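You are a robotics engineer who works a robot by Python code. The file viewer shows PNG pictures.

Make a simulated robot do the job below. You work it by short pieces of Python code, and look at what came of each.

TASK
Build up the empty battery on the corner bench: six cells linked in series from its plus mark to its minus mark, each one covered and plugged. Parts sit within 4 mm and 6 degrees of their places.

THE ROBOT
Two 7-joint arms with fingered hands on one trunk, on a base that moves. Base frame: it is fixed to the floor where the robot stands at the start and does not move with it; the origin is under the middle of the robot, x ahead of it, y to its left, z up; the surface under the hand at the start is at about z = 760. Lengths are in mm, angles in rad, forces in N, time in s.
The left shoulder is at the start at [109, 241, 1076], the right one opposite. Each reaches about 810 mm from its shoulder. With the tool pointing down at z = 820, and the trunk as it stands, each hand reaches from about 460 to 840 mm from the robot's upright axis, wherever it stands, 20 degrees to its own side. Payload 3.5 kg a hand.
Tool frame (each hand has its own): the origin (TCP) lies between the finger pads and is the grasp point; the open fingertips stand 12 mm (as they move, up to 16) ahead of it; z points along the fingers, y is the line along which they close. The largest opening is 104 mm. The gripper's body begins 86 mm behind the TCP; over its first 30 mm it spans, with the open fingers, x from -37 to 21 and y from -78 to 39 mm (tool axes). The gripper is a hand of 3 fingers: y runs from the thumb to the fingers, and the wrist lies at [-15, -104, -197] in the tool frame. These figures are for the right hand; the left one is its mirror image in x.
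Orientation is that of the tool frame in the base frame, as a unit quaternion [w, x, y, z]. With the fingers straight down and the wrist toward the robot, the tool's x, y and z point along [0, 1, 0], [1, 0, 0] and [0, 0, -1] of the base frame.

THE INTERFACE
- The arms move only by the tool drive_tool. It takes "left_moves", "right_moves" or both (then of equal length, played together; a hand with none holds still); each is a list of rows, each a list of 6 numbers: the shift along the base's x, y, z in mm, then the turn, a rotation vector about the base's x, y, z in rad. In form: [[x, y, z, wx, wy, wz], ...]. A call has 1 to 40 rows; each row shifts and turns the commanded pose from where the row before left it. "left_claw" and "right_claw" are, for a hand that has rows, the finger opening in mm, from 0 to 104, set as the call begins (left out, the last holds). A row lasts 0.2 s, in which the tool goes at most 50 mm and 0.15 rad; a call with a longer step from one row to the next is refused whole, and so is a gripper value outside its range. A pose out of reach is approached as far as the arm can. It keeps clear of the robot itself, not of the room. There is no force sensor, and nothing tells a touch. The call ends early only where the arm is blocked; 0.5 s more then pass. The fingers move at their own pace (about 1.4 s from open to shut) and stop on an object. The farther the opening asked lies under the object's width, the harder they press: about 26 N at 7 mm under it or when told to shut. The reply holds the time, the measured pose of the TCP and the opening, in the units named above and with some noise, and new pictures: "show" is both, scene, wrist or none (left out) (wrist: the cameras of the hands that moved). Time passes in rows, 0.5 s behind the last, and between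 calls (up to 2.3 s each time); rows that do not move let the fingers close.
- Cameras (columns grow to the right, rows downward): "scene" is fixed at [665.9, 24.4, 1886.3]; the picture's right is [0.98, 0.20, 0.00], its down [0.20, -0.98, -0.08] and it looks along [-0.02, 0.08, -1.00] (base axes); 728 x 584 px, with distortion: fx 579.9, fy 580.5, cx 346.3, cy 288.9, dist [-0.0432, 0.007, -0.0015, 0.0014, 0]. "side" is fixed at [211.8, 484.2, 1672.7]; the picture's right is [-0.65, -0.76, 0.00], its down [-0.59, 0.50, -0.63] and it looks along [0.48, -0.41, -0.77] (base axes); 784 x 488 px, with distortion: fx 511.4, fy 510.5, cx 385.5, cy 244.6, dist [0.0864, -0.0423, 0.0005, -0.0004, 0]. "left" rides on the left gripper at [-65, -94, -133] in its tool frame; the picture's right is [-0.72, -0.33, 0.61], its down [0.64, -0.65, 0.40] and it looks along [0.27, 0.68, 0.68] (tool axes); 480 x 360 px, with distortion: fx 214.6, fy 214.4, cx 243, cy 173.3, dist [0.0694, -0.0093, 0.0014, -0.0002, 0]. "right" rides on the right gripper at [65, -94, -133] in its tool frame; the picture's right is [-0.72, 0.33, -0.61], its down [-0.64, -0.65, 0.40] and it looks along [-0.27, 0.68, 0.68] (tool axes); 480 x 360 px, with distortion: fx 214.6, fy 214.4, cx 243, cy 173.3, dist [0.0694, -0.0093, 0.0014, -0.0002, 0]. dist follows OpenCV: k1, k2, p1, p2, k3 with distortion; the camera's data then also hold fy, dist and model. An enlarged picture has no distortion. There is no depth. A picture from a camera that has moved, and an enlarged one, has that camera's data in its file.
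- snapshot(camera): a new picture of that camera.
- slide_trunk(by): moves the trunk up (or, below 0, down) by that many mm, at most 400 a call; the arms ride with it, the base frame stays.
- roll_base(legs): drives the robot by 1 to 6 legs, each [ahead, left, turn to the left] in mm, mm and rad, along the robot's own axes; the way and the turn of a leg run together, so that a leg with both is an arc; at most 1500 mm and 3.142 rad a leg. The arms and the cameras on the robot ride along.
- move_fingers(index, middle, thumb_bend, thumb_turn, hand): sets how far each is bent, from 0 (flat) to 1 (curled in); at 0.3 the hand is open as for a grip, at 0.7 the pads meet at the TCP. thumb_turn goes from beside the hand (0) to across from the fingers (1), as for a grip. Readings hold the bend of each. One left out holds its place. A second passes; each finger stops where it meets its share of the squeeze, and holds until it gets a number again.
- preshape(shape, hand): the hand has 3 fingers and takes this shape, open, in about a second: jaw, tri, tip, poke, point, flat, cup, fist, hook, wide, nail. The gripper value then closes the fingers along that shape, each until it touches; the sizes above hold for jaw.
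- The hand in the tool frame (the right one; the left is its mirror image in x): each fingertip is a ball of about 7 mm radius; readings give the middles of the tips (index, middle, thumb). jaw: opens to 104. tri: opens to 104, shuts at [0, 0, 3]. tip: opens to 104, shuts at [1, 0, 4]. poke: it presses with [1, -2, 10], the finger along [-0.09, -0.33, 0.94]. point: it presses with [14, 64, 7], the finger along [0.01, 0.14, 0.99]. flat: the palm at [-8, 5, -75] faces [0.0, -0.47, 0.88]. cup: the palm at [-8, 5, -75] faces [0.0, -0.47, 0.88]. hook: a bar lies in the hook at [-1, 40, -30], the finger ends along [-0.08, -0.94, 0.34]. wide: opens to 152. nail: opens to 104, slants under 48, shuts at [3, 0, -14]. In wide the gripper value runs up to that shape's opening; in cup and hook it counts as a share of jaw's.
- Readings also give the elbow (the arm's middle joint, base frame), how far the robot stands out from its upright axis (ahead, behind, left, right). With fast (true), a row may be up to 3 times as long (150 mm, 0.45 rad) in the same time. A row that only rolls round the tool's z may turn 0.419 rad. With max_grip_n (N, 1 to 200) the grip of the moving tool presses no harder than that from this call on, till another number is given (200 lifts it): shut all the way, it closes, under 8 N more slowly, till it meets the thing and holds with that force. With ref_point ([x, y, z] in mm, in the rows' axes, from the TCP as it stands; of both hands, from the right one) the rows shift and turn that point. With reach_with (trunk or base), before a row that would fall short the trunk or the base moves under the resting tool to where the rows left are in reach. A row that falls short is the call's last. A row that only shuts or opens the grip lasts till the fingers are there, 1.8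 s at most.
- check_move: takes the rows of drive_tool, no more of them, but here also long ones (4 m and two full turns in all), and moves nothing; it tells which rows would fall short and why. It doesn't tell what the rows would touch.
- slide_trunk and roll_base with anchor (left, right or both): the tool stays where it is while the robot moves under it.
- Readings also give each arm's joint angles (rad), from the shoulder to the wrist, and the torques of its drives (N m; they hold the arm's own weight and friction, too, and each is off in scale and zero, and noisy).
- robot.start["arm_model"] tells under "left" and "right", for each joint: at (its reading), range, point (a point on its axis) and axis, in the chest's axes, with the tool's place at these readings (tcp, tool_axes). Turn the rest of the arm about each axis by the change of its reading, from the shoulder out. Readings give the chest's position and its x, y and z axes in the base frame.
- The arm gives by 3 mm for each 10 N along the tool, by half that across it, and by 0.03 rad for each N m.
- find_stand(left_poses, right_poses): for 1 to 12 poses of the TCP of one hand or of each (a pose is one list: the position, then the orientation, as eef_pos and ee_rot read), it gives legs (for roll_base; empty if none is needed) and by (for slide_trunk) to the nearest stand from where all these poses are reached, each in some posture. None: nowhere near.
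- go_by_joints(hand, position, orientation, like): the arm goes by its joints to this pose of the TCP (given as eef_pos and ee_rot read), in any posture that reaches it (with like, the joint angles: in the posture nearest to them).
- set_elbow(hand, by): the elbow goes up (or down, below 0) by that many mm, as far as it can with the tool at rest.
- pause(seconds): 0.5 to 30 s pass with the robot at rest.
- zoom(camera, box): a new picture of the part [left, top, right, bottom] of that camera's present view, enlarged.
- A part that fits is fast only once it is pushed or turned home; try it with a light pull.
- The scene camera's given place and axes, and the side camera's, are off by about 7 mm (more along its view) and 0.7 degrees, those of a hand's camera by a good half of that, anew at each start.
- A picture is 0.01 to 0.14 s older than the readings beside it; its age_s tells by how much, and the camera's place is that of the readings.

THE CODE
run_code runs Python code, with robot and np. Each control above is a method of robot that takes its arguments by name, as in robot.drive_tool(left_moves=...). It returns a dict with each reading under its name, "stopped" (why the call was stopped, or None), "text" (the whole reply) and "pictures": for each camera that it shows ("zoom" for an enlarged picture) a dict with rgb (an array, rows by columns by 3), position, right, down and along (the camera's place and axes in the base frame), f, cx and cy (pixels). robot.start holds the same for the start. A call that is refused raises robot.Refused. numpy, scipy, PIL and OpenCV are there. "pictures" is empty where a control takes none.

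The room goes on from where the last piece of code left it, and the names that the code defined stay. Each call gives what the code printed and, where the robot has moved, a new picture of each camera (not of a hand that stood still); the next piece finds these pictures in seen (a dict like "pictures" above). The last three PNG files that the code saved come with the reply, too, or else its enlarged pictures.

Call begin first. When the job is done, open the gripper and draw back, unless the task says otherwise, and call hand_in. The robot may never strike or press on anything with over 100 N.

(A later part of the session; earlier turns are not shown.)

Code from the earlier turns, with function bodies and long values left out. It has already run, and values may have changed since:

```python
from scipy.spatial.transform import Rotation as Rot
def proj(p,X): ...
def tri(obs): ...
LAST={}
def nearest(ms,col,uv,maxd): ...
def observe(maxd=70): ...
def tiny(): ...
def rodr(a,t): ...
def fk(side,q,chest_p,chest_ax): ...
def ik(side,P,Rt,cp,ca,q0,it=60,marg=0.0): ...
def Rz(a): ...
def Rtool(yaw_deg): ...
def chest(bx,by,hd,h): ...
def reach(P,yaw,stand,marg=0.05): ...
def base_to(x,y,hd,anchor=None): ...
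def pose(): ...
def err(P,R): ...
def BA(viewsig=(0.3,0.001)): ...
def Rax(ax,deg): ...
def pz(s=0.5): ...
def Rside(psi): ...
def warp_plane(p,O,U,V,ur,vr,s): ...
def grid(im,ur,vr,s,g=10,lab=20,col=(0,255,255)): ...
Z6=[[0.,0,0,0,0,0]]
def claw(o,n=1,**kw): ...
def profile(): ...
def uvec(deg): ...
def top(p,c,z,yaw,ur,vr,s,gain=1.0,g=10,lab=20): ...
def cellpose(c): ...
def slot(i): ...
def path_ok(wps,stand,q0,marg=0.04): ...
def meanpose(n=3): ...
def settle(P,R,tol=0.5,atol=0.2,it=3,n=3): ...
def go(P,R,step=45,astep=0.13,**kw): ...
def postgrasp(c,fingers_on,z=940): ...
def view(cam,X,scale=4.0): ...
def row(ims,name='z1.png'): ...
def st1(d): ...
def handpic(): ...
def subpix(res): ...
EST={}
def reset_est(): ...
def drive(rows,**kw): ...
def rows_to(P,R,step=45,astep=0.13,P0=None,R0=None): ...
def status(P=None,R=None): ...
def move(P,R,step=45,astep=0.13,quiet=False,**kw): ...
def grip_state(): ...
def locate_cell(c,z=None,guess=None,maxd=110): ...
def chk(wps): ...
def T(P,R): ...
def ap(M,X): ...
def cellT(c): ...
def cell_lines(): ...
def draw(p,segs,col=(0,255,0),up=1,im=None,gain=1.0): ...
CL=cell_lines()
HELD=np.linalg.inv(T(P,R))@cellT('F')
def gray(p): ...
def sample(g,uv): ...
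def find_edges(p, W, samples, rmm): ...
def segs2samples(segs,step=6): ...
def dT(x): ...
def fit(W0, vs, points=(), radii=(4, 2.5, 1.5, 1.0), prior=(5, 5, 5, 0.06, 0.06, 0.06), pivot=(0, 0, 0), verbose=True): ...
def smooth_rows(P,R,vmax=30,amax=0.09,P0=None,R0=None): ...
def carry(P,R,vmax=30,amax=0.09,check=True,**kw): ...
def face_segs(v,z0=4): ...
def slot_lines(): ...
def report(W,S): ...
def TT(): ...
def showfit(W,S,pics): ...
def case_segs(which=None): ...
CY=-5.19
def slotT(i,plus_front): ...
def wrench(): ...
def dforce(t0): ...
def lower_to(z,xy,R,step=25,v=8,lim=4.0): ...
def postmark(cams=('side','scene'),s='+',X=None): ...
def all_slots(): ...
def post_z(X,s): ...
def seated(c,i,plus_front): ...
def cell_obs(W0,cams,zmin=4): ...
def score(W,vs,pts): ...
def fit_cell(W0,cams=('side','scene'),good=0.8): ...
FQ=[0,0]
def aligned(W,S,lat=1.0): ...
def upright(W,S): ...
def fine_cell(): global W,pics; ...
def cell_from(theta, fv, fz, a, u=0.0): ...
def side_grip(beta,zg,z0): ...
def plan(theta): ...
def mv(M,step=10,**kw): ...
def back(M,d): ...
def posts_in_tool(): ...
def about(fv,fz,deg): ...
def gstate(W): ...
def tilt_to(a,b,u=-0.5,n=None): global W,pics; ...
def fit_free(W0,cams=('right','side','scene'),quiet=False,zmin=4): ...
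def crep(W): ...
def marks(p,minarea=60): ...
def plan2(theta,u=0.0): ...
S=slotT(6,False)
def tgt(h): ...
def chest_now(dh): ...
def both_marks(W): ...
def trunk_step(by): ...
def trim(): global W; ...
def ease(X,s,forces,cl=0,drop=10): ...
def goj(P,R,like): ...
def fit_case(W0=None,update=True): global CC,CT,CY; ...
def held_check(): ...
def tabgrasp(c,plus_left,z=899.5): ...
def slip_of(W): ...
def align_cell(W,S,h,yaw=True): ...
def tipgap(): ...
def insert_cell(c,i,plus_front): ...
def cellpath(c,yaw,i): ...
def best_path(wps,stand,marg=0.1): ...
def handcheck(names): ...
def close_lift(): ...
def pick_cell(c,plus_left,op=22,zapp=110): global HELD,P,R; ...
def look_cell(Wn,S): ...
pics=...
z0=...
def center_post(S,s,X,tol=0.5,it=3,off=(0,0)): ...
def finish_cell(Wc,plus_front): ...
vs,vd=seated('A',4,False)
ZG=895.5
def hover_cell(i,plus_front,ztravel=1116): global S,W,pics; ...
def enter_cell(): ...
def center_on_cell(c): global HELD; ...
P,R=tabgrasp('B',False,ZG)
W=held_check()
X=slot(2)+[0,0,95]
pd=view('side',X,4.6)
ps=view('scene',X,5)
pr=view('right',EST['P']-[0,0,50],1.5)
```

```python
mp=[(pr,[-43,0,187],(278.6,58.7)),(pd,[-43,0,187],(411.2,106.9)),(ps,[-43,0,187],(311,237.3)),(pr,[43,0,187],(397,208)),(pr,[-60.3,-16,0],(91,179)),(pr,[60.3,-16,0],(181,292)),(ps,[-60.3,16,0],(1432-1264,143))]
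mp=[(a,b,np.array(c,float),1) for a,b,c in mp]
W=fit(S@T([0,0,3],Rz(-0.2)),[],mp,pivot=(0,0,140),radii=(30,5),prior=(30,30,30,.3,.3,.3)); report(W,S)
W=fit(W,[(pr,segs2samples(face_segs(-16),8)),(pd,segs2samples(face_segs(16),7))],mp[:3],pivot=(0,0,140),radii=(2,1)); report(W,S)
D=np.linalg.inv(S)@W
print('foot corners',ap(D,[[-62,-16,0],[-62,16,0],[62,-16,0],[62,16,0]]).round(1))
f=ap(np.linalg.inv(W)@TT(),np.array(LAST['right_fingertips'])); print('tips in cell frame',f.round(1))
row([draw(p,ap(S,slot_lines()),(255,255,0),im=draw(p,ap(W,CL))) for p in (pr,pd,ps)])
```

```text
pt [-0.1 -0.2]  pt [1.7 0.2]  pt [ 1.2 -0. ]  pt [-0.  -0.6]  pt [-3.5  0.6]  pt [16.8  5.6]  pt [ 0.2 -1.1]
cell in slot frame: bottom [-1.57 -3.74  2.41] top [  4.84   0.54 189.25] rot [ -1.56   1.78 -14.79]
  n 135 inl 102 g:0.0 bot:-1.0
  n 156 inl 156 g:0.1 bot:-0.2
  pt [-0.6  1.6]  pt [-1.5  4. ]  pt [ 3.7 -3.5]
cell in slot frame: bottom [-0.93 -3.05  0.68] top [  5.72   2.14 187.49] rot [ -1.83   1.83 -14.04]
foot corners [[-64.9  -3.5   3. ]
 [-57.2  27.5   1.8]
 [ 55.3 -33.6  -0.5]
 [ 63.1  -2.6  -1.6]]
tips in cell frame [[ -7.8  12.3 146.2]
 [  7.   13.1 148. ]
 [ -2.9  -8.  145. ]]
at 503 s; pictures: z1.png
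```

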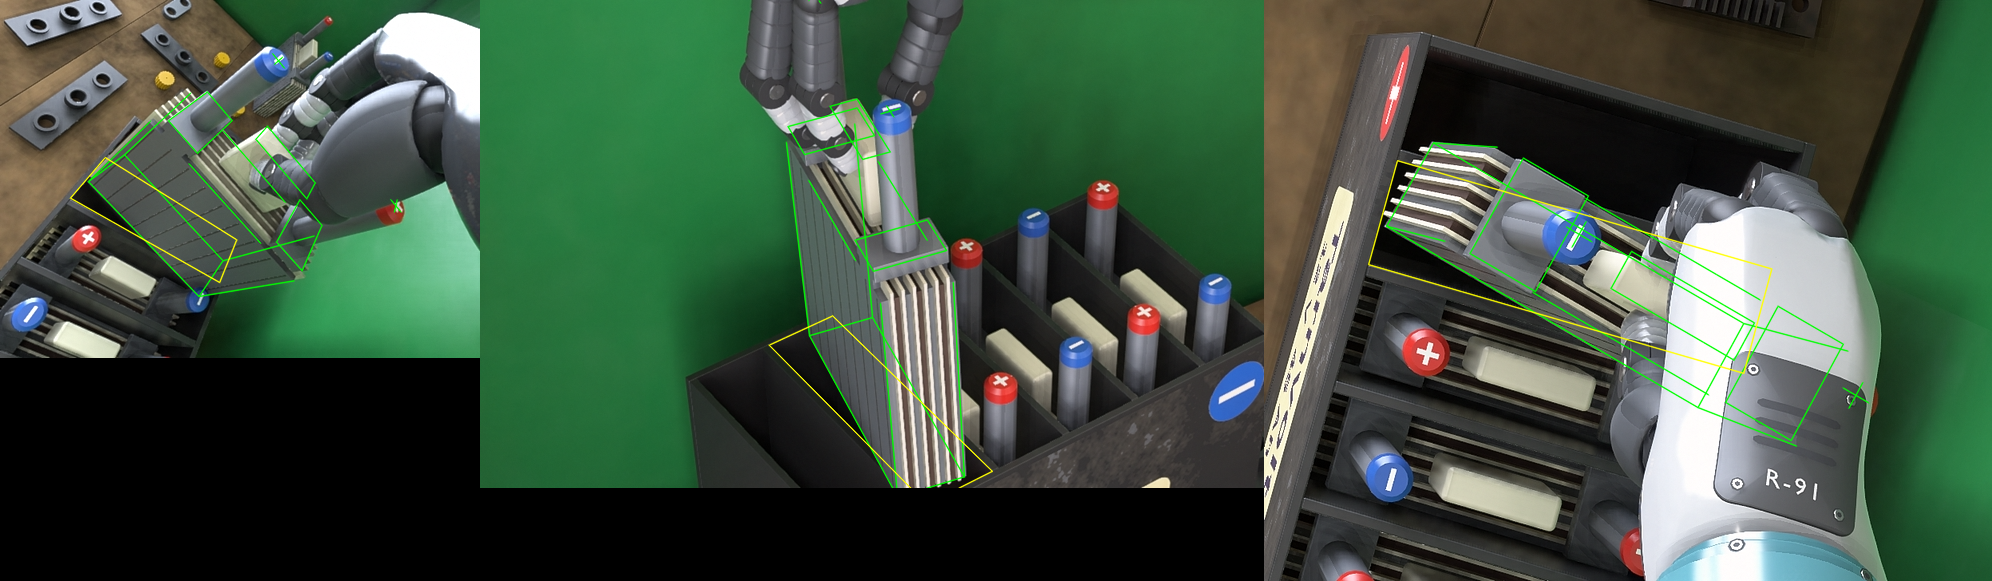

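```python
t0=wrench()[0]
d=S[:3,:3]@np.array([-5.0,-3.6,-2.5]); drive([[float(x) for x in np.r_[d/4,0,0,0]]]*4); print(dforce(t0).round(1)); status()
def refit(W0):
    pd=view('side',slot(2)+[0,0,95],4.6); ps=view('scene',slot(2)+[0,0,95],5); pr=view('right',EST['P']-[0,0,50],1.5); pr['position']=pr['position']+EST['P']-pose()[0]
    pts=[]
    for p in (pr,pd,ps):
        X=ap(W0,[-43,0,187]); m=nearest(marks(p,300),'-',proj(p,X)[0],10*p['f']/np.linalg.norm(X-p['position']))
        if m is not None: pts.append((p,[-43,0,187],m[1],3 if p is not pr else 1))
    W=fit(W0,[],pts,pivot=(0,0,0),radii=(20,),verbose=False,prior=(.5,.5,2,.05,.05,.03)); vs=[(pr,segs2samples(face_segs(-16),12)),(pd,segs2samples(face_segs(16),7))]
    W=fit(W,vs,pts,pivot=(0,0,140),radii=(2.5,1.5,1),verbose=False); print('score',np.round(score(W,vs,pts),2),end=' '); report(W,S)
    print('   foot corners',ap(np.linalg.inv(S)@W,[[-62,-16,0],[-62,16,0],[62,-16,0],[62,16,0]]).round(1).tolist())
    return W,(pr,pd,ps)
W,pics=refit(S@T([-0.9,-3,0],Rz(np.radians(-14))))
print('tips in cell frame',ap(np.linalg.inv(W)@TT(),np.array(LAST['right_fingertips'])).round(1).tolist()); grip_state()
showfit(W,S,pics)
```

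```text
[-0.1  0.6 -1.8]
est [ 844.3  -11.6 1078. ] raw [844.2, -11.4, 1078.6] open 4.6 elbz 1173.4
score [0.1  0.33] cell in slot frame: bottom [-0.86 -3.26 -1.51] top [  3.16 -13.63 185.16] rot [  3.02   1.6  -13.54]
   foot corners [[-64.9, -4.3, -0.2], [-57.4, 26.7, 1.4], [55.6, -33.2, -4.4], [63.2, -2.2, -2.8]]
tips in cell frame [[-13.3, 18.3, 145.6], [3.0, 23.3, 145.4], [0.4, -0.1, 145.3]]
open 4.6 [0.7, 0.67, 0.67, 1.0] [[5.7, 8.4, 3.0], [-11.3, 10.1, 3.6], [-4.1, -12.4, 3.2]] tq [5.17, -2.91, 8.38, -1.66, 0.94, 2.01, -0.01]
at 504 s; pictures: scene, right, side, z1.png
```

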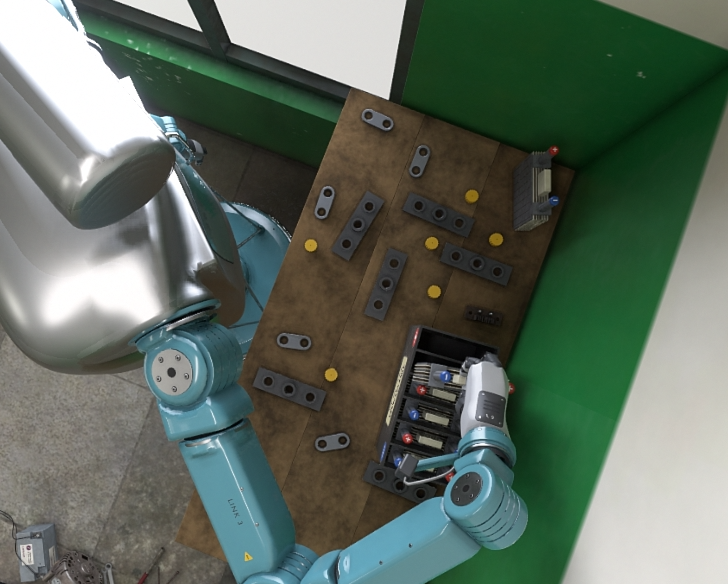

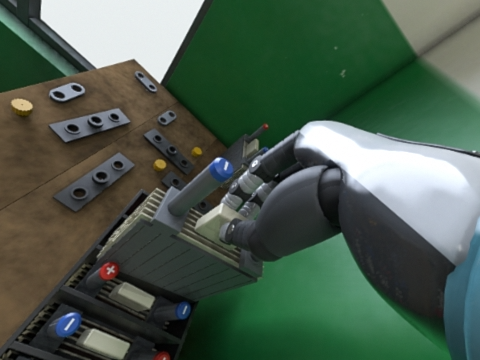

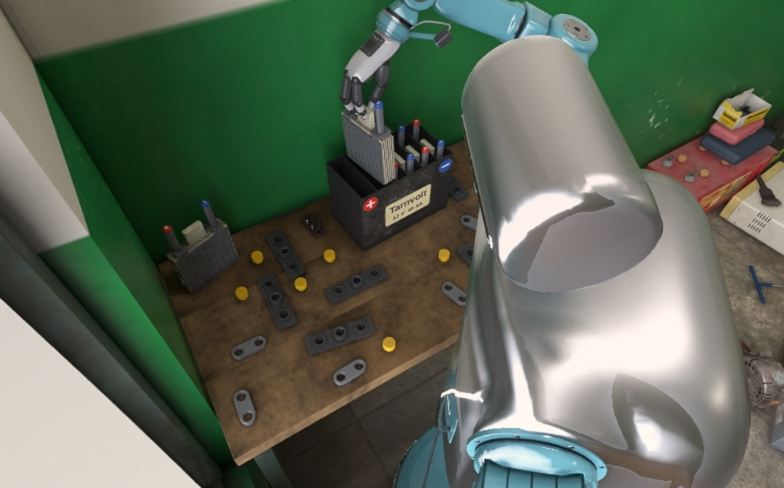

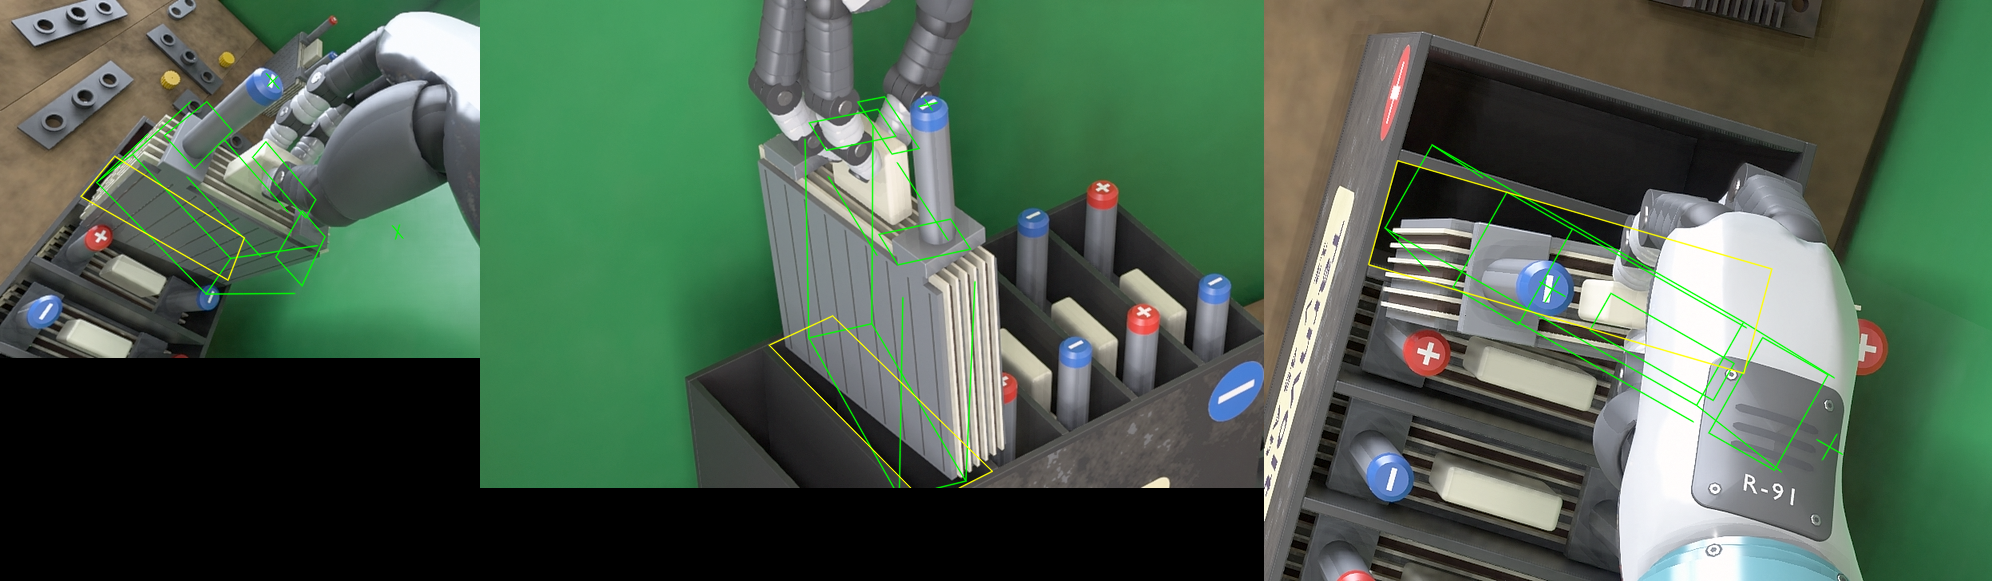

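```python
pr,pd,ps=pics
g=lambda p,uv:nearest(marks(p,300),'-',np.array(uv),25)[1]
mp=[(pr,[-43,0,187],g(pr,(270,78))),(pd,[-43,0,187],g(pd,(448,104))),(ps,[-43,0,187],g(ps,(283,286))),(ps,[43,0,187],(1867-1264,349)),(pd,[-60.3,16,0],(952-480,478)),(pd,[60.3,16,0],(786-480,343)),(ps,[-60.3,16,0],(1400-1264,220))]
mp=[(a,b,np.array(c,float),1) for a,b,c in mp]
W=fit(S@T([0,-3,3],Rz(0.14)),[],mp,pivot=(0,0,140),radii=(30,5),prior=(30,30,30,.3,.3,.3)); report(W,S)
W=fit(W,[(pr,segs2samples(face_segs(-16),12)),(pd,segs2samples(face_segs(16),7))],[(a,b,c,3) for a,b,c,_ in mp[:4]],pivot=(0,0,140),radii=(2,1)); report(W,S)
print('foot corners',ap(np.linalg.inv(S)@W,[[-62,-16,0],[-62,16,0],[62,-16,0],[62,16,0]]).round(1).tolist())
print('tips in cell frame',ap(np.linalg.inv(W)@TT(),np.array(LAST['right_fingertips'])).round(1).tolist())
print('tool yaw in slot frame',np.degrees(np.arctan2(EST['R'][1,1],EST['R'][0,1]))-CY-90)
showfit(W,S,pics)
```

```text
pt [ 0.5 -1.2]  pt [ 0.7 -0.1]  pt [2.7 0.3]  pt [-2.7 -0.2]  pt [0.1 0.4]  pt [0.4 1. ]  pt [1.4 0.3]
cell in slot frame: bottom [  3.38 -11.27   0.05] top [  3.71   0.28 186.69] rot [-3.53  0.26  5.27]
  n 87 inl 87 g:0.0 bot:-0.3
  n 158 inl 158 g:0.0 bot:0.0
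  pt [-0.7  2. ]  pt [-0.8  3.1]  pt [4.6 0. ]  pt [-1.2 -2.3]
cell in slot frame: bottom [  4.47 -11.31  -1.78] top [  4.51   0.68 184.83] rot [-3.67  0.19  5.59]
foot corners [[-55.7, -33.2, -0.4], [-58.8, -1.4, -2.4], [67.7, -21.2, -1.2], [64.6, 10.6, -3.2]]
tips in cell frame [[-9.7, 12.4, 148.0], [7.4, 11.9, 147.5], [-2.8, -9.3, 145.0]]
tool yaw in slot frame -2.260248288949441
at 504 s; pictures: z1.png
```

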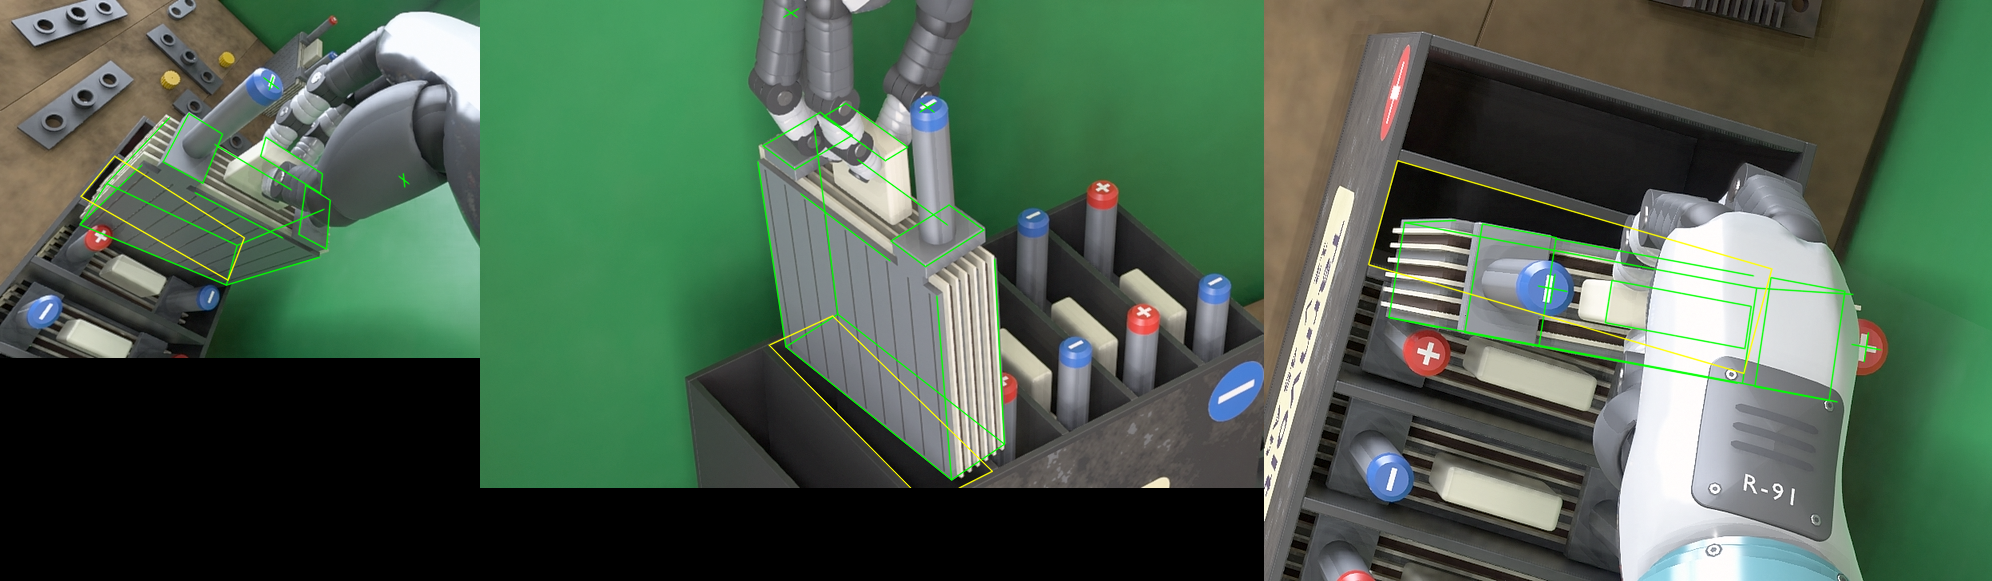

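```python
def refit(W0,quiet=False):
    pd=view('side',slot(SI)+[0,0,95],4.6); ps=view('scene',slot(SI)+[0,0,95],5); pr=view('right',EST['P']-[0,0,50],1.5); pr['position']=pr['position']+EST['P']-pose()[0]
    pts=[]; s,u=NEAR
    for p in (pr,pd,ps):
        X=ap(W0,[u,0,187]); c=[m for m in marks(p,300) if m[2]>0.85*np.pi*(7.5*p['f']/np.linalg.norm(X-p['position']))**2]
        m=nearest(c,s,proj(p,X)[0],22*p['f']/np.linalg.norm(X-p['position']))
        if m is not None: pts.append((p,[u,0,187],m[1],3 if p is not pr else 1))
    Xp=tri([(q[0],q[2]) for q in pts])[0] if len(pts)>=2 else ap(W0,[u,0,187])
    vs=[(p,segs2samples(face_segs(16*np.sign(ap(np.linalg.inv(W0),p['position'])[1])),n)) for p,n in((pr,14),(pd,9))]
    W1=T(Xp-ap(W0,[u,0,187]),np.eye(3))@W0; Pv=T([u,0,187],np.eye(3)); best=None
    cand=[(rx,ry,rz) for rz in (0,-3,3,-6,6,-9,9,-12,12) for rx in (0,1.5,-1.5,3,-3) for ry in (0,1.5,-1.5)]
    cand.sort(key=lambda c:abs(c[0])/1.5+abs(c[1])/1.2+abs(c[2])/3)
    for c in cand[:70]:
        W=fit(W1@Pv@dT(np.r_[0,0,0,np.radians(c)])@np.linalg.inv(Pv),vs,pts,pivot=(u,0,187),radii=(3,1.5),verbose=False,prior=(1.5,1.5,1.5,.04,.04,.06)); sc,pe=score(W,vs,pts)
        if best is None or sc-0.1*pe>best[0]: best=(sc-0.1*pe,W,sc,pe)
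        if sc>0.8 and pe<2: break
    W=best[1]; print('score %.2f %.1f'%best[2:],end=' '); report(W,S); FQ[:]=best[2:]
    print('   corners',ap(np.linalg.inv(S)@W,[[-62,-16,0],[-62,16,0],[62,-16,0],[62,16,0]]).round(1).tolist(),'tips',ap(np.linalg.inv(W)@TT(),np.array(LAST['right_fingertips'])).round(1).tolist())
    return W,(pr,pd,ps)
SI=2; NEAR=('-',-43)
t0=wrench()[0]
drive([[0,0,-1.,0,0,0]]*3,right_claw=0,max_grip_n=12); print(dforce(t0).round(1)); status()
W,pics=refit(W)
showfit(W,S,pics)
```

```text
[-1.1 -2.5 -7.6]
est [ 844.1  -11.2 1080.5] raw [844.1, -11.2, 1080.5] open 5.7 elbz 1173.4
score 0.90 1.3 cell in slot frame: bottom [ 5.36 -5.38 -1.24] top [  4.69   0.58 185.66] rot [-1.84 -0.11  6.13]
   corners [[-54.6, -27.9, -0.7], [-58.0, 3.9, -1.8], [68.7, -14.7, -0.7], [65.3, 17.1, -1.7]] tips [[-11.5, 12.5, 148.9], [7.4, 12.1, 148.5], [-3.5, -10.2, 147.0]]
at 505 s; pictures: scene, side, z1.png
```

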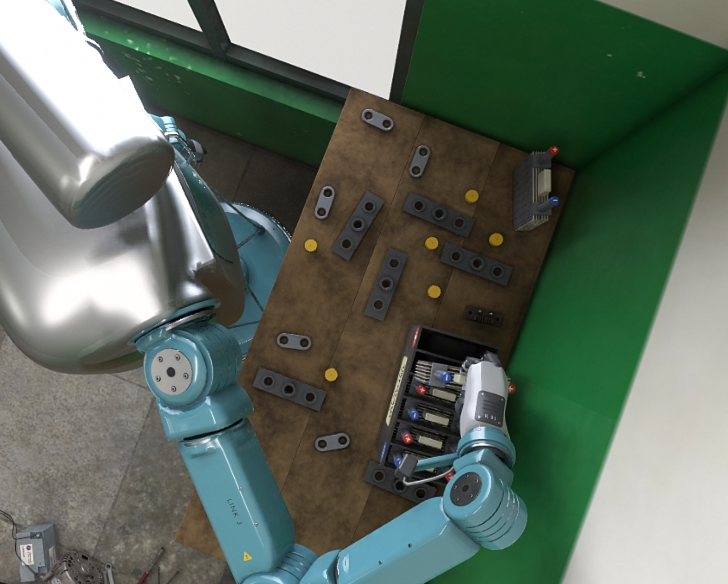

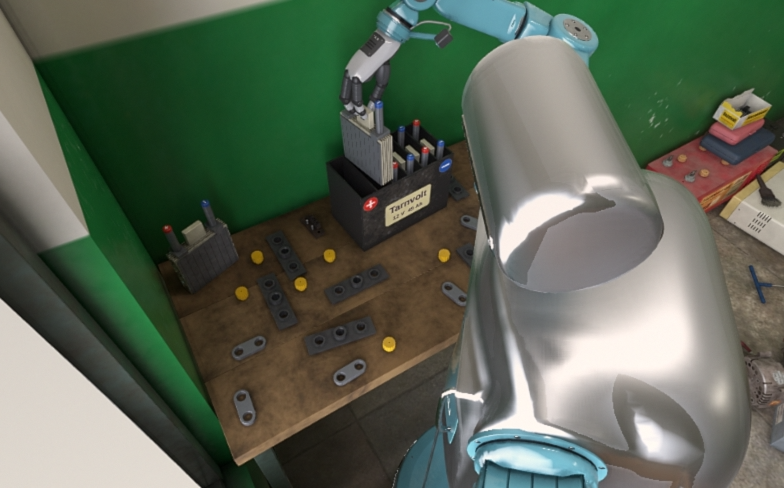

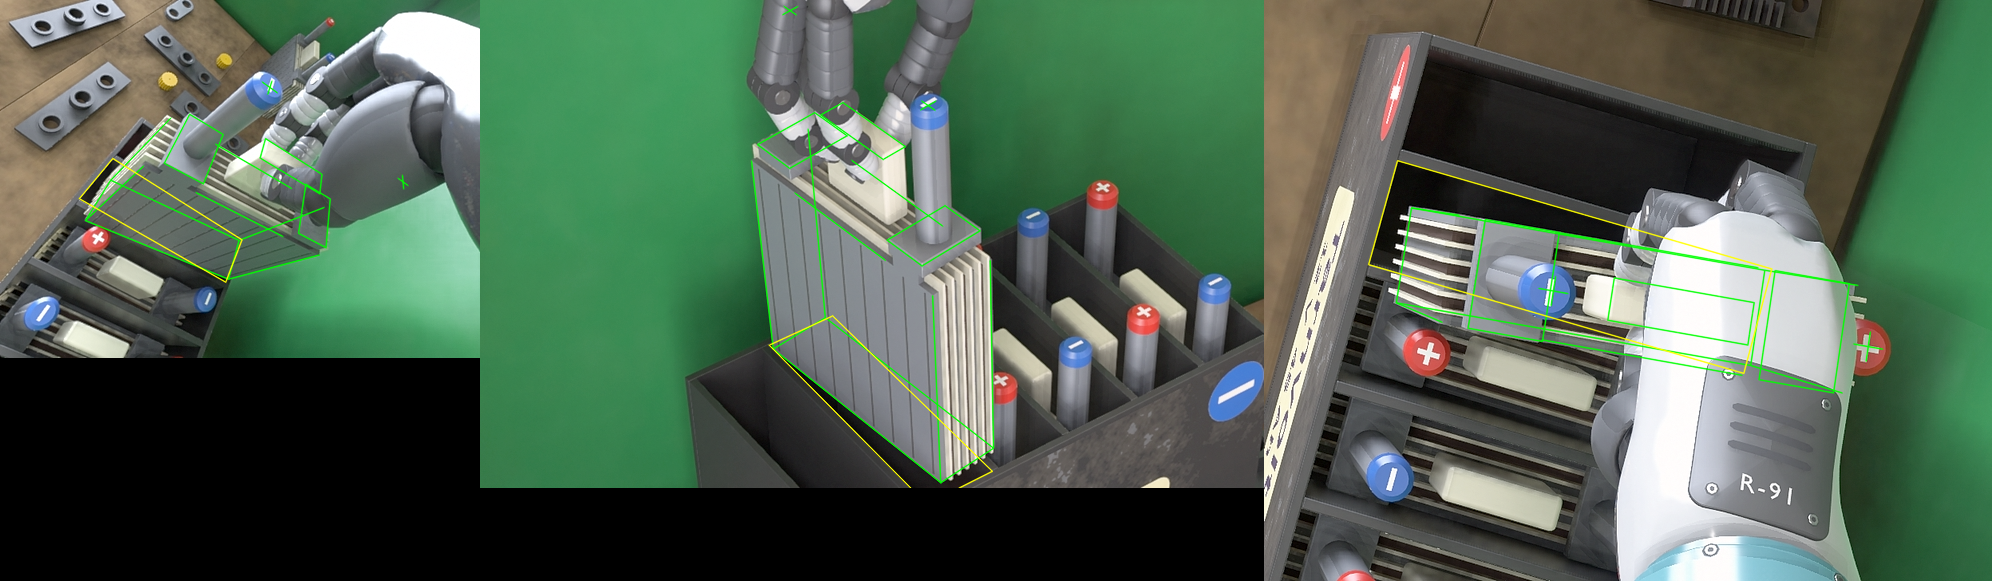

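```python
t0=wrench()[0]
for j in range(4):
    drive([[0,0,-1.6,0,0,0]]*3,right_claw=0,max_grip_n=6 if j==0 else 4); print(dforce(t0).round(1),LAST['right_eef_pos'])
    Wp=W; W,pics=refit(W)
    if FQ[0]<0.6 or np.abs(W[:3,3]-Wp[:3,3]).max()>3: print('moved'); break
showfit(W,S,pics)
```

```text
[-4.  -1.  -5.6] [844.4, -11.3, 1078.4]
score 0.96 1.9 cell in slot frame: bottom [ 5.28 -5.46 -1.03] top [  4.73   0.76 185.86] rot [-1.91 -0.07  5.73]
   corners [[-54.8, -27.6, -0.5], [-58.0, 4.3, -1.5], [68.6, -15.2, -0.5], [65.4, 16.6, -1.6]] tips [[-11.3, 12.3, 146.6], [7.1, 12.2, 146.2], [-4.0, -9.9, 145.6]]
[-0.7  0.7 -6.9] [843.6, -9.9, 1074.3]
score 0.99 1.3 cell in slot frame: bottom [ 4.82 -5.21 -0.64] top [  3.97   2.17 186.22] rot [-2.27 -0.15  5.65]
   corners [[-55.3, -27.2, -0.0], [-58.5, 4.6, -1.3], [68.1, -15.0, 0.0], [64.9, 16.8, -1.2]] tips [[-9.7, 13.1, 141.2], [7.2, 11.9, 141.4], [-6.9, -10.9, 140.1]]
[-3.1 -1.5 -5.9] [843.7, -11.5, 1069.8]
score 0.98 1.6 cell in slot frame: bottom [ 4.98 -5.37 -0.88] top [  3.73   2.2  185.96] rot [-2.33 -0.27  5.69]
   corners [[-55.1, -27.4, -0.4], [-58.3, 4.4, -1.7], [68.3, -15.1, -0.1], [65.1, 16.7, -1.4]] tips [[-9.7, 12.9, 136.9], [7.2, 11.7, 137.1], [-8.3, -10.1, 135.8]]
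[-0.6 -0.2 -6.9] [843.4, -11.0, 1064.7]
score 0.99 1.0 cell in slot frame: bottom [ 4.41 -4.92 -0.13] top [  3.8    2.73 186.72] rot [-2.35 -0.07  5.69]
   corners [[-55.7, -27.0, 0.6], [-58.9, 4.8, -0.7], [67.7, -14.7, 0.5], [64.5, 17.1, -0.8]] tips [[-9.8, 12.6, 131.3], [7.1, 11.4, 131.6], [-6.9, -11.9, 130.7]]
at 509 s; pictures: scene, right, side, z1.png
```

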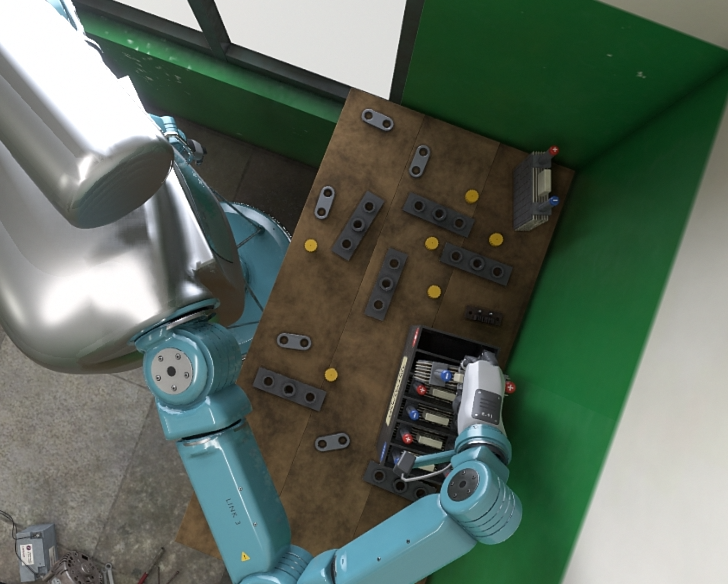

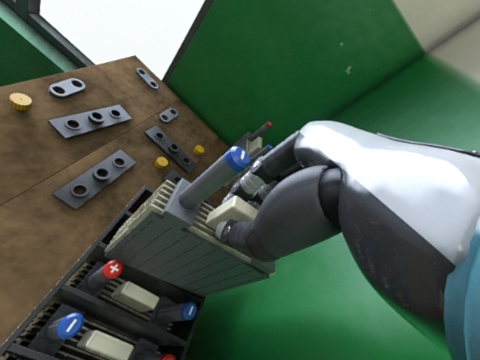

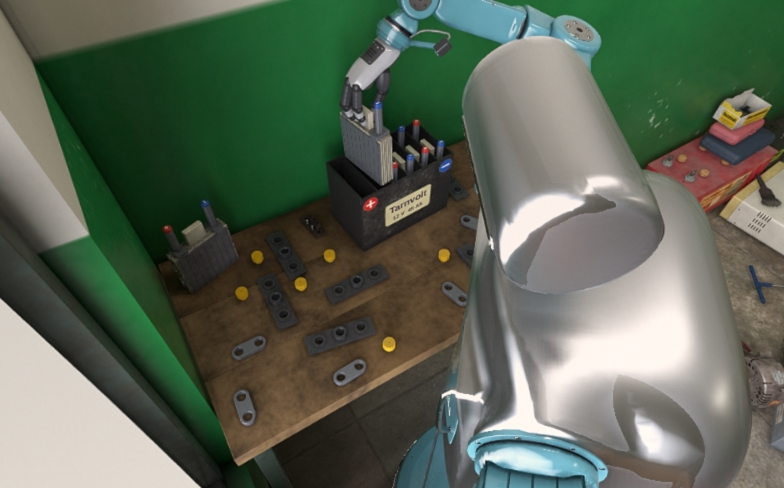

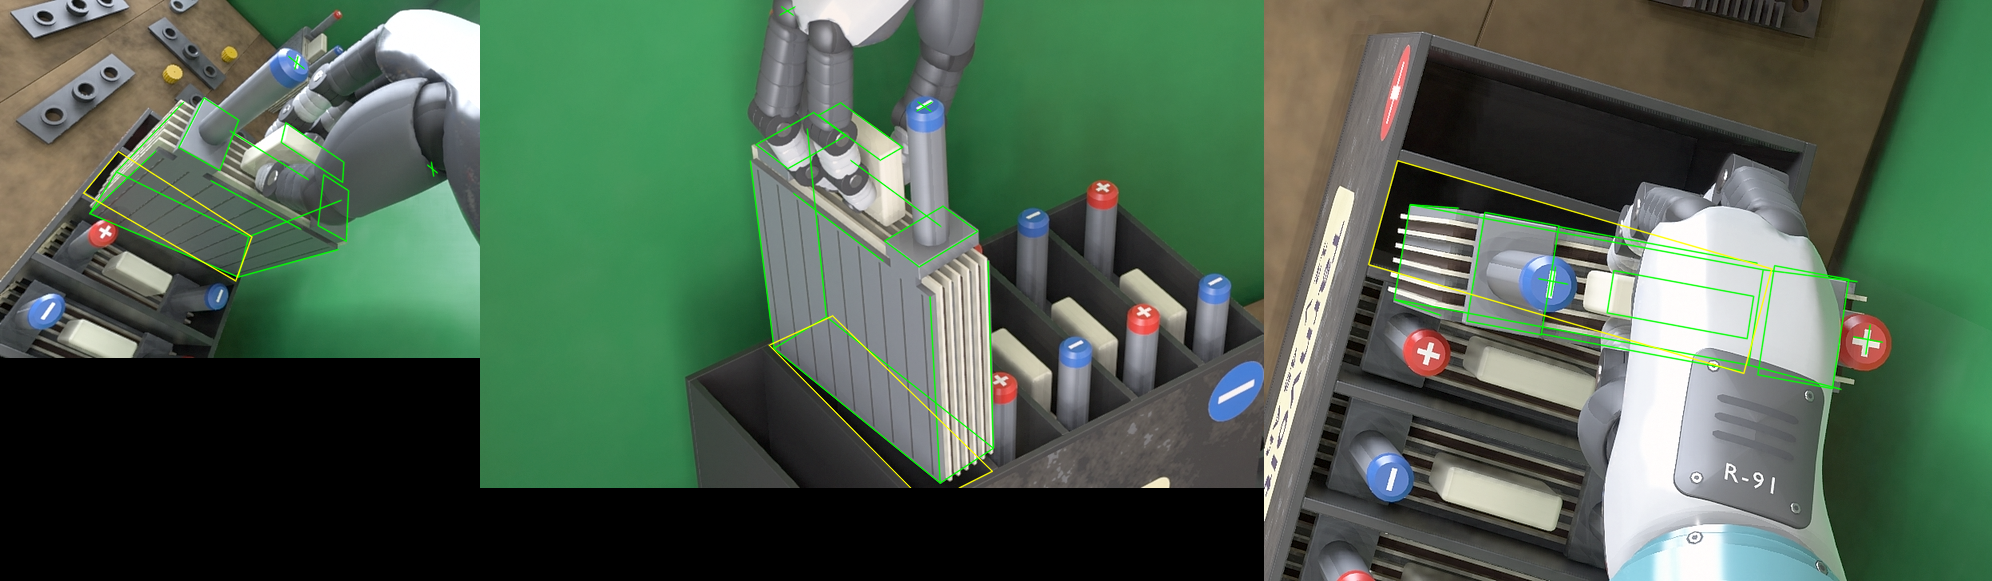

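```python
import time, inspect
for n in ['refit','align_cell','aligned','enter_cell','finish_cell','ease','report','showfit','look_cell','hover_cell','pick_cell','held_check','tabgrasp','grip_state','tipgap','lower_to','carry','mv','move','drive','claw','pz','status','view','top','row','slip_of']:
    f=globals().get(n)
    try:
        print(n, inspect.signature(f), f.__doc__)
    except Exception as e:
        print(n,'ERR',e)
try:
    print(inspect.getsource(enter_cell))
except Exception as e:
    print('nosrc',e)
status()
print(W, S)
```

```text
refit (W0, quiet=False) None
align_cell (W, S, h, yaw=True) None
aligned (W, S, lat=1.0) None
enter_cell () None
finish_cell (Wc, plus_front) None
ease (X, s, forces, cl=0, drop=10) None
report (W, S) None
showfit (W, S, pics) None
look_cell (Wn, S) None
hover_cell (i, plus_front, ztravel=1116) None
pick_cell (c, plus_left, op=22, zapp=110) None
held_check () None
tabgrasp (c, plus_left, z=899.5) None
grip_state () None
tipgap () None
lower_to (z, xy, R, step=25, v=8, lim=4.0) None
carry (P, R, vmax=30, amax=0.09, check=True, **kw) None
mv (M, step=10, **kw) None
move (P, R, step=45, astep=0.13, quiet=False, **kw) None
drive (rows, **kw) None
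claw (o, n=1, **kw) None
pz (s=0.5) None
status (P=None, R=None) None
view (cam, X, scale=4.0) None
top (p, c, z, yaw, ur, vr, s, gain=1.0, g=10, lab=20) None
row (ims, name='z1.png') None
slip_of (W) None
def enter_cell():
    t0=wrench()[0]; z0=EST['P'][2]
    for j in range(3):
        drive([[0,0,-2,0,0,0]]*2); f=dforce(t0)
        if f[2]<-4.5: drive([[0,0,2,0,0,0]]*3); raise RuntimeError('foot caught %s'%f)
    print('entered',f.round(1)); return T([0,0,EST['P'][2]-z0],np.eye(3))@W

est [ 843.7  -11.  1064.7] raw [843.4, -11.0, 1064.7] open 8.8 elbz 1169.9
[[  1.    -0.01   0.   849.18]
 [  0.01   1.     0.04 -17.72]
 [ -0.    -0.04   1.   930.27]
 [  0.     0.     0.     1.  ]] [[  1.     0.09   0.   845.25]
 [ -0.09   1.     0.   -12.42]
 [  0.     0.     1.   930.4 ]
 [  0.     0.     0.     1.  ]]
at 509 s; pictures: none, as the robot has not moved
```

```python
W,pics=refit(W); showfit(W,S,pics); grip_state()
print('tool in slot',(np.linalg.inv(S)@TT())[:3,3].round(1),np.degrees(Rot.from_matrix((np.linalg.inv(S)@TT())[:3,:3]).as_euler('ZYX')).round(1))
print('tool in cell',(np.linalg.inv(W)@TT())[:3,3].round(1),np.degrees(Rot.from_matrix((np.linalg.inv(W)@TT())[:3,:3]).as_euler('ZYX')).round(1))
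```

```text
score 0.98 1.0 cell in slot frame: bottom [ 4.4  -4.91 -0.13] top [  3.82   2.72 186.72] rot [-2.35 -0.06  5.69]
   corners [[-55.7, -27.0, 0.6], [-58.9, 4.8, -0.7], [67.7, -14.7, 0.5], [64.5, 17.1, -0.8]] tips [[-9.8, 12.6, 131.3], [7.1, 11.4, 131.6], [-6.9, -11.9, 130.7]]
open 8.8 [0.68, 0.66, 0.66, 1.0] [[5.7, 10.2, 4.4], [-11.2, 11.3, 4.2], [-0.5, -13.6, 2.3]] tq [0.57, -1.37, 3.16, -1.14, -0.2, -0.09, -0.22]
tool in slot [ -1.7   1.3 134.3] [177.9   0.1 175.9]
tool in cell [ -5.6   1.3 134.5] [172.3  -0.2 173.5]
at 509 s; pictures: z1.png
```

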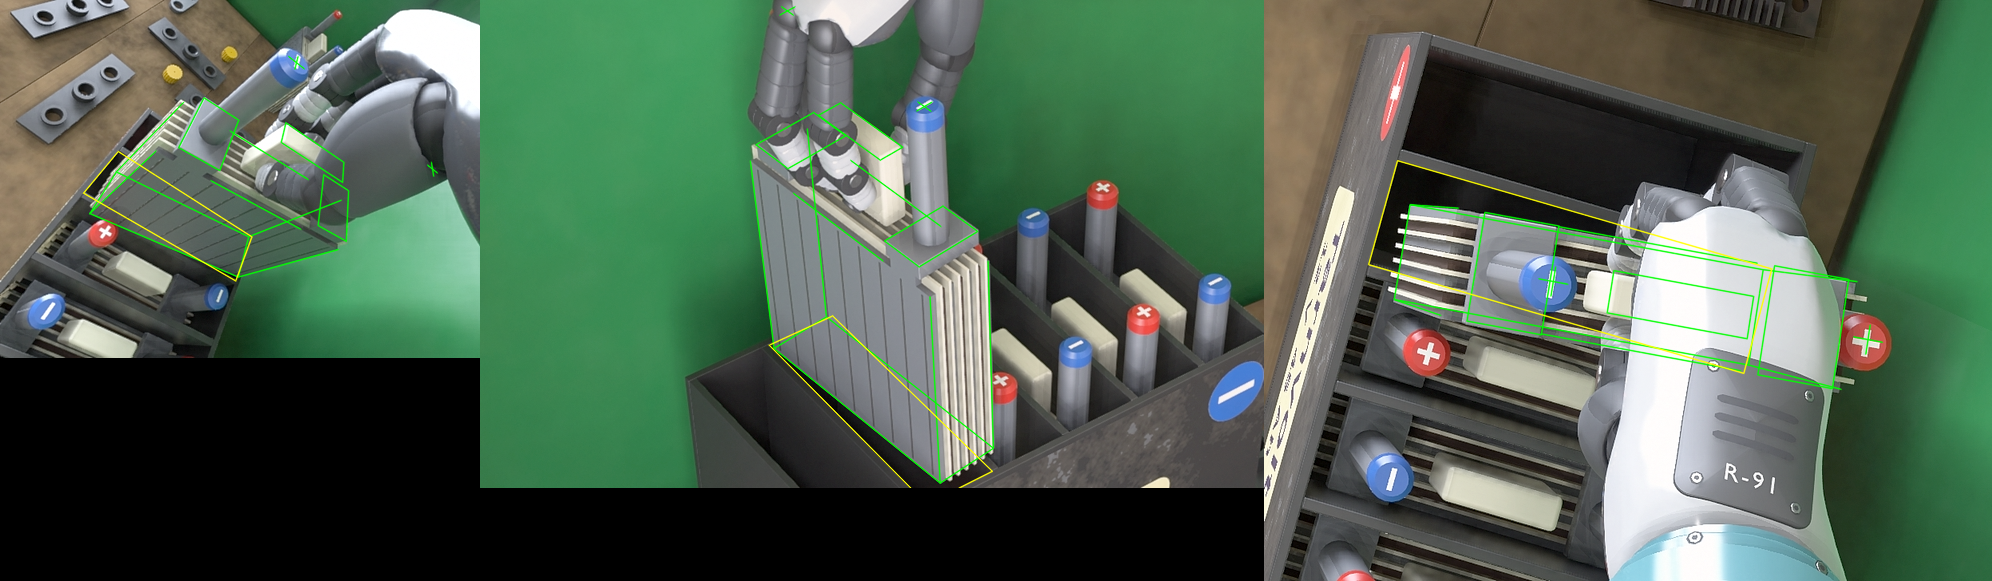

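```python
d=W[:3,:3]@np.array([4.2,0,0]); d[2]=0
drive(Z6,right_claw=0,max_grip_n=2)
drive([[float(d[0]/5),float(d[1]/5),0,0,0,float(np.radians(6)/5)]]*5); pz(0.6); status()
W,pics=refit(W); showfit(W,S,pics); grip_state()
print('tool in cell',(np.linalg.inv(W)@TT())[:3,3].round(1),np.degrees(Rot.from_matrix((np.linalg.inv(W)@TT())[:3,:3]).as_euler('ZYX')).round(1))
```

```text
est [ 847.1  -11.3 1063.6] raw [846.2, -11.7, 1062.4] open 7.8 elbz 1172.0
score 0.98 1.3 cell in slot frame: bottom [ 4.46 -4.83  0.09] top [  4.41   0.97 187.  ] rot [-1.78  0.07  5.69]
   corners [[-55.6, -26.9, 0.8], [-58.8, 4.9, -0.2], [67.7, -14.6, 0.4], [64.6, 17.2, -0.6]] tips [[-7.8, 13.0, 129.9], [8.7, 13.2, 130.2], [-2.4, -11.1, 129.6]]
open 7.8 [0.68, 0.67, 0.67, 1.0] [[5.7, 10.2, 4.4], [-10.8, 11.0, 4.2], [-0.5, -13.6, 2.3]] tq [2.29, -1.67, 4.49, -1.46, -0.14, 0.51, -0.24]
tool in cell [ -2.4   2.2 133.3] [178.1   0.1 174.2]
at 511 s; pictures: scene, right, side, z1.png
```

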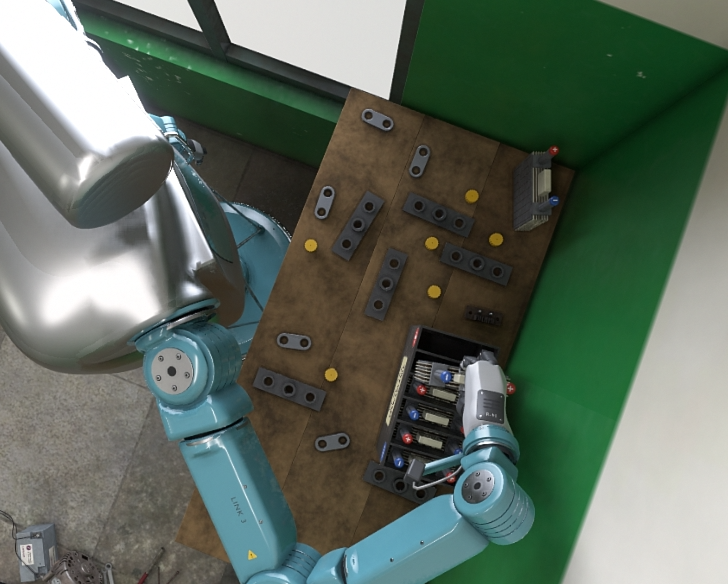

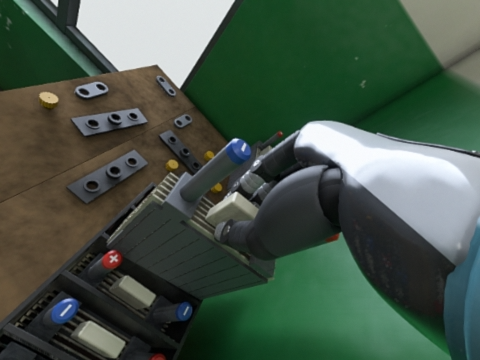

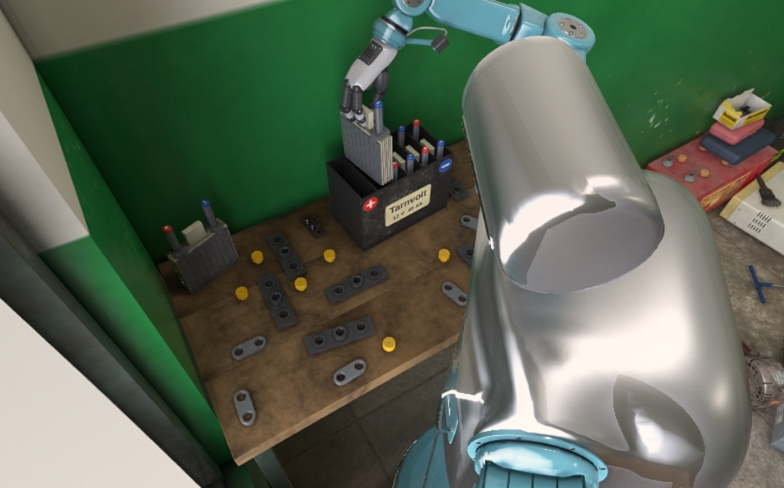

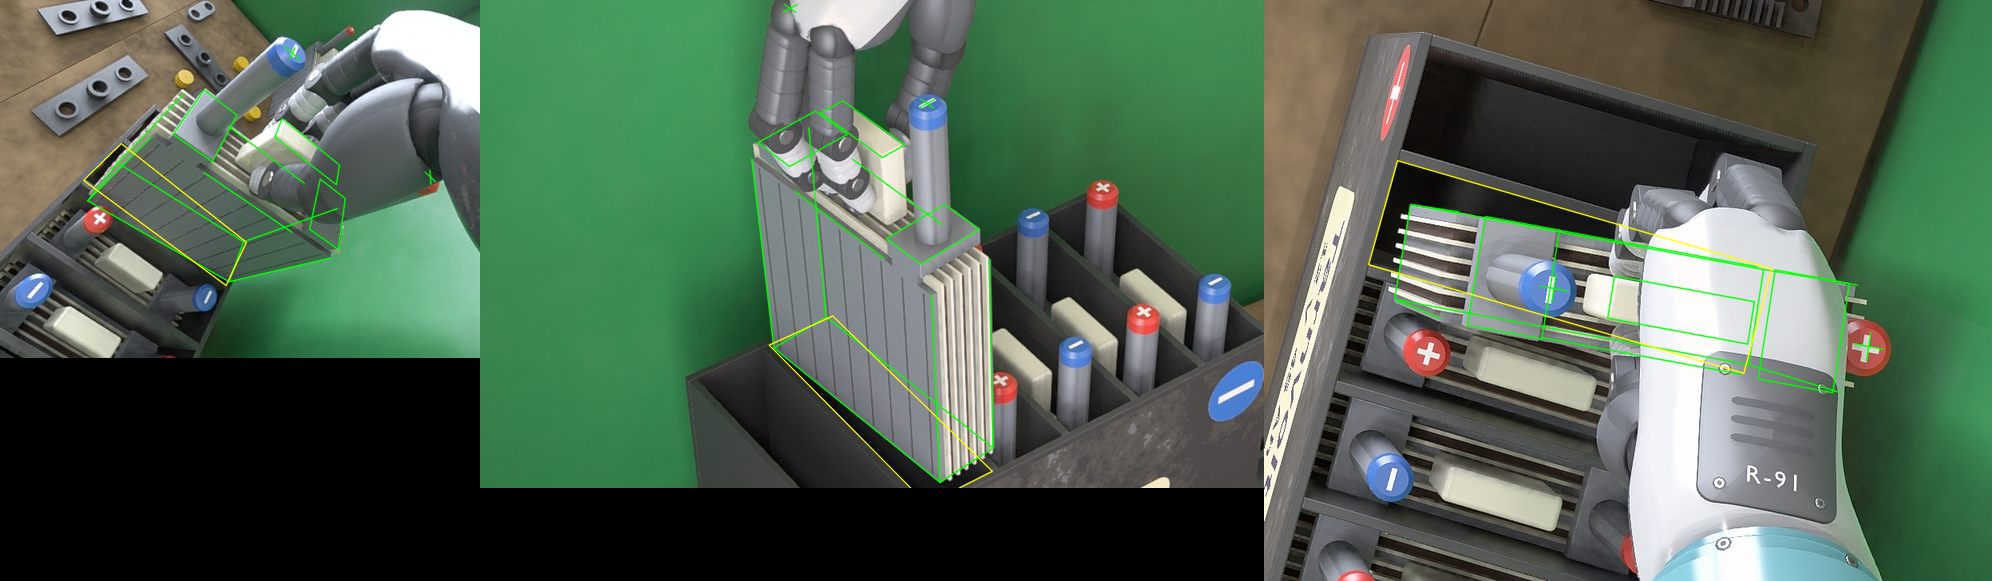

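```python
drive(Z6*2,right_claw=0,max_grip_n=8); pz(0.5); drive(Z6*3,right_claw=0,max_grip_n=200); pz(0.5); print('tipgap',tipgap())
HELD=np.linalg.inv(TT())@W
t0=wrench()[0]; drive([[0,0,1.5,0,0,0]]*6); pz(1.5); reset_est(); print('load',dforce(t0).round(1)); status(); grip_state()
W,pics=refit(TT()@HELD); showfit(W,S,pics); print('slip',slip_of(W))
```

```text
tipgap 20.05
load [-1.9  0.7 13. ]
est [ 848.3  -11.7 1064.6] raw [848.3, -11.7, 1064.6] open 5.1 elbz 1173.4
open 5.1 [0.69, 0.68, 0.67, 1.0] [[3.4, 9.2, 4.4], [-10.5, 9.8, 3.9], [-1.0, -12.4, 3.2]] tq [6.25, -2.44, 8.96, -1.34, 1.5, 1.88, 0.04]
score 0.87 1.6 cell in slot frame: bottom [ 2.85 -1.92  2.72] top [  8.93   1.29 189.59] rot [-0.89  1.91  5.34]
   corners [[-57.4, -23.6, 5.0], [-60.3, 8.3, 4.6], [66.0, -12.1, 0.8], [63.1, 19.8, 0.4]] tips [[-7.1, 10.7, 127.7], [6.8, 10.8, 128.7], [-3.3, -11.1, 127.3]]
slip -0.8560376420354601
at 517 s; pictures: scene, right, side, z1.png
```

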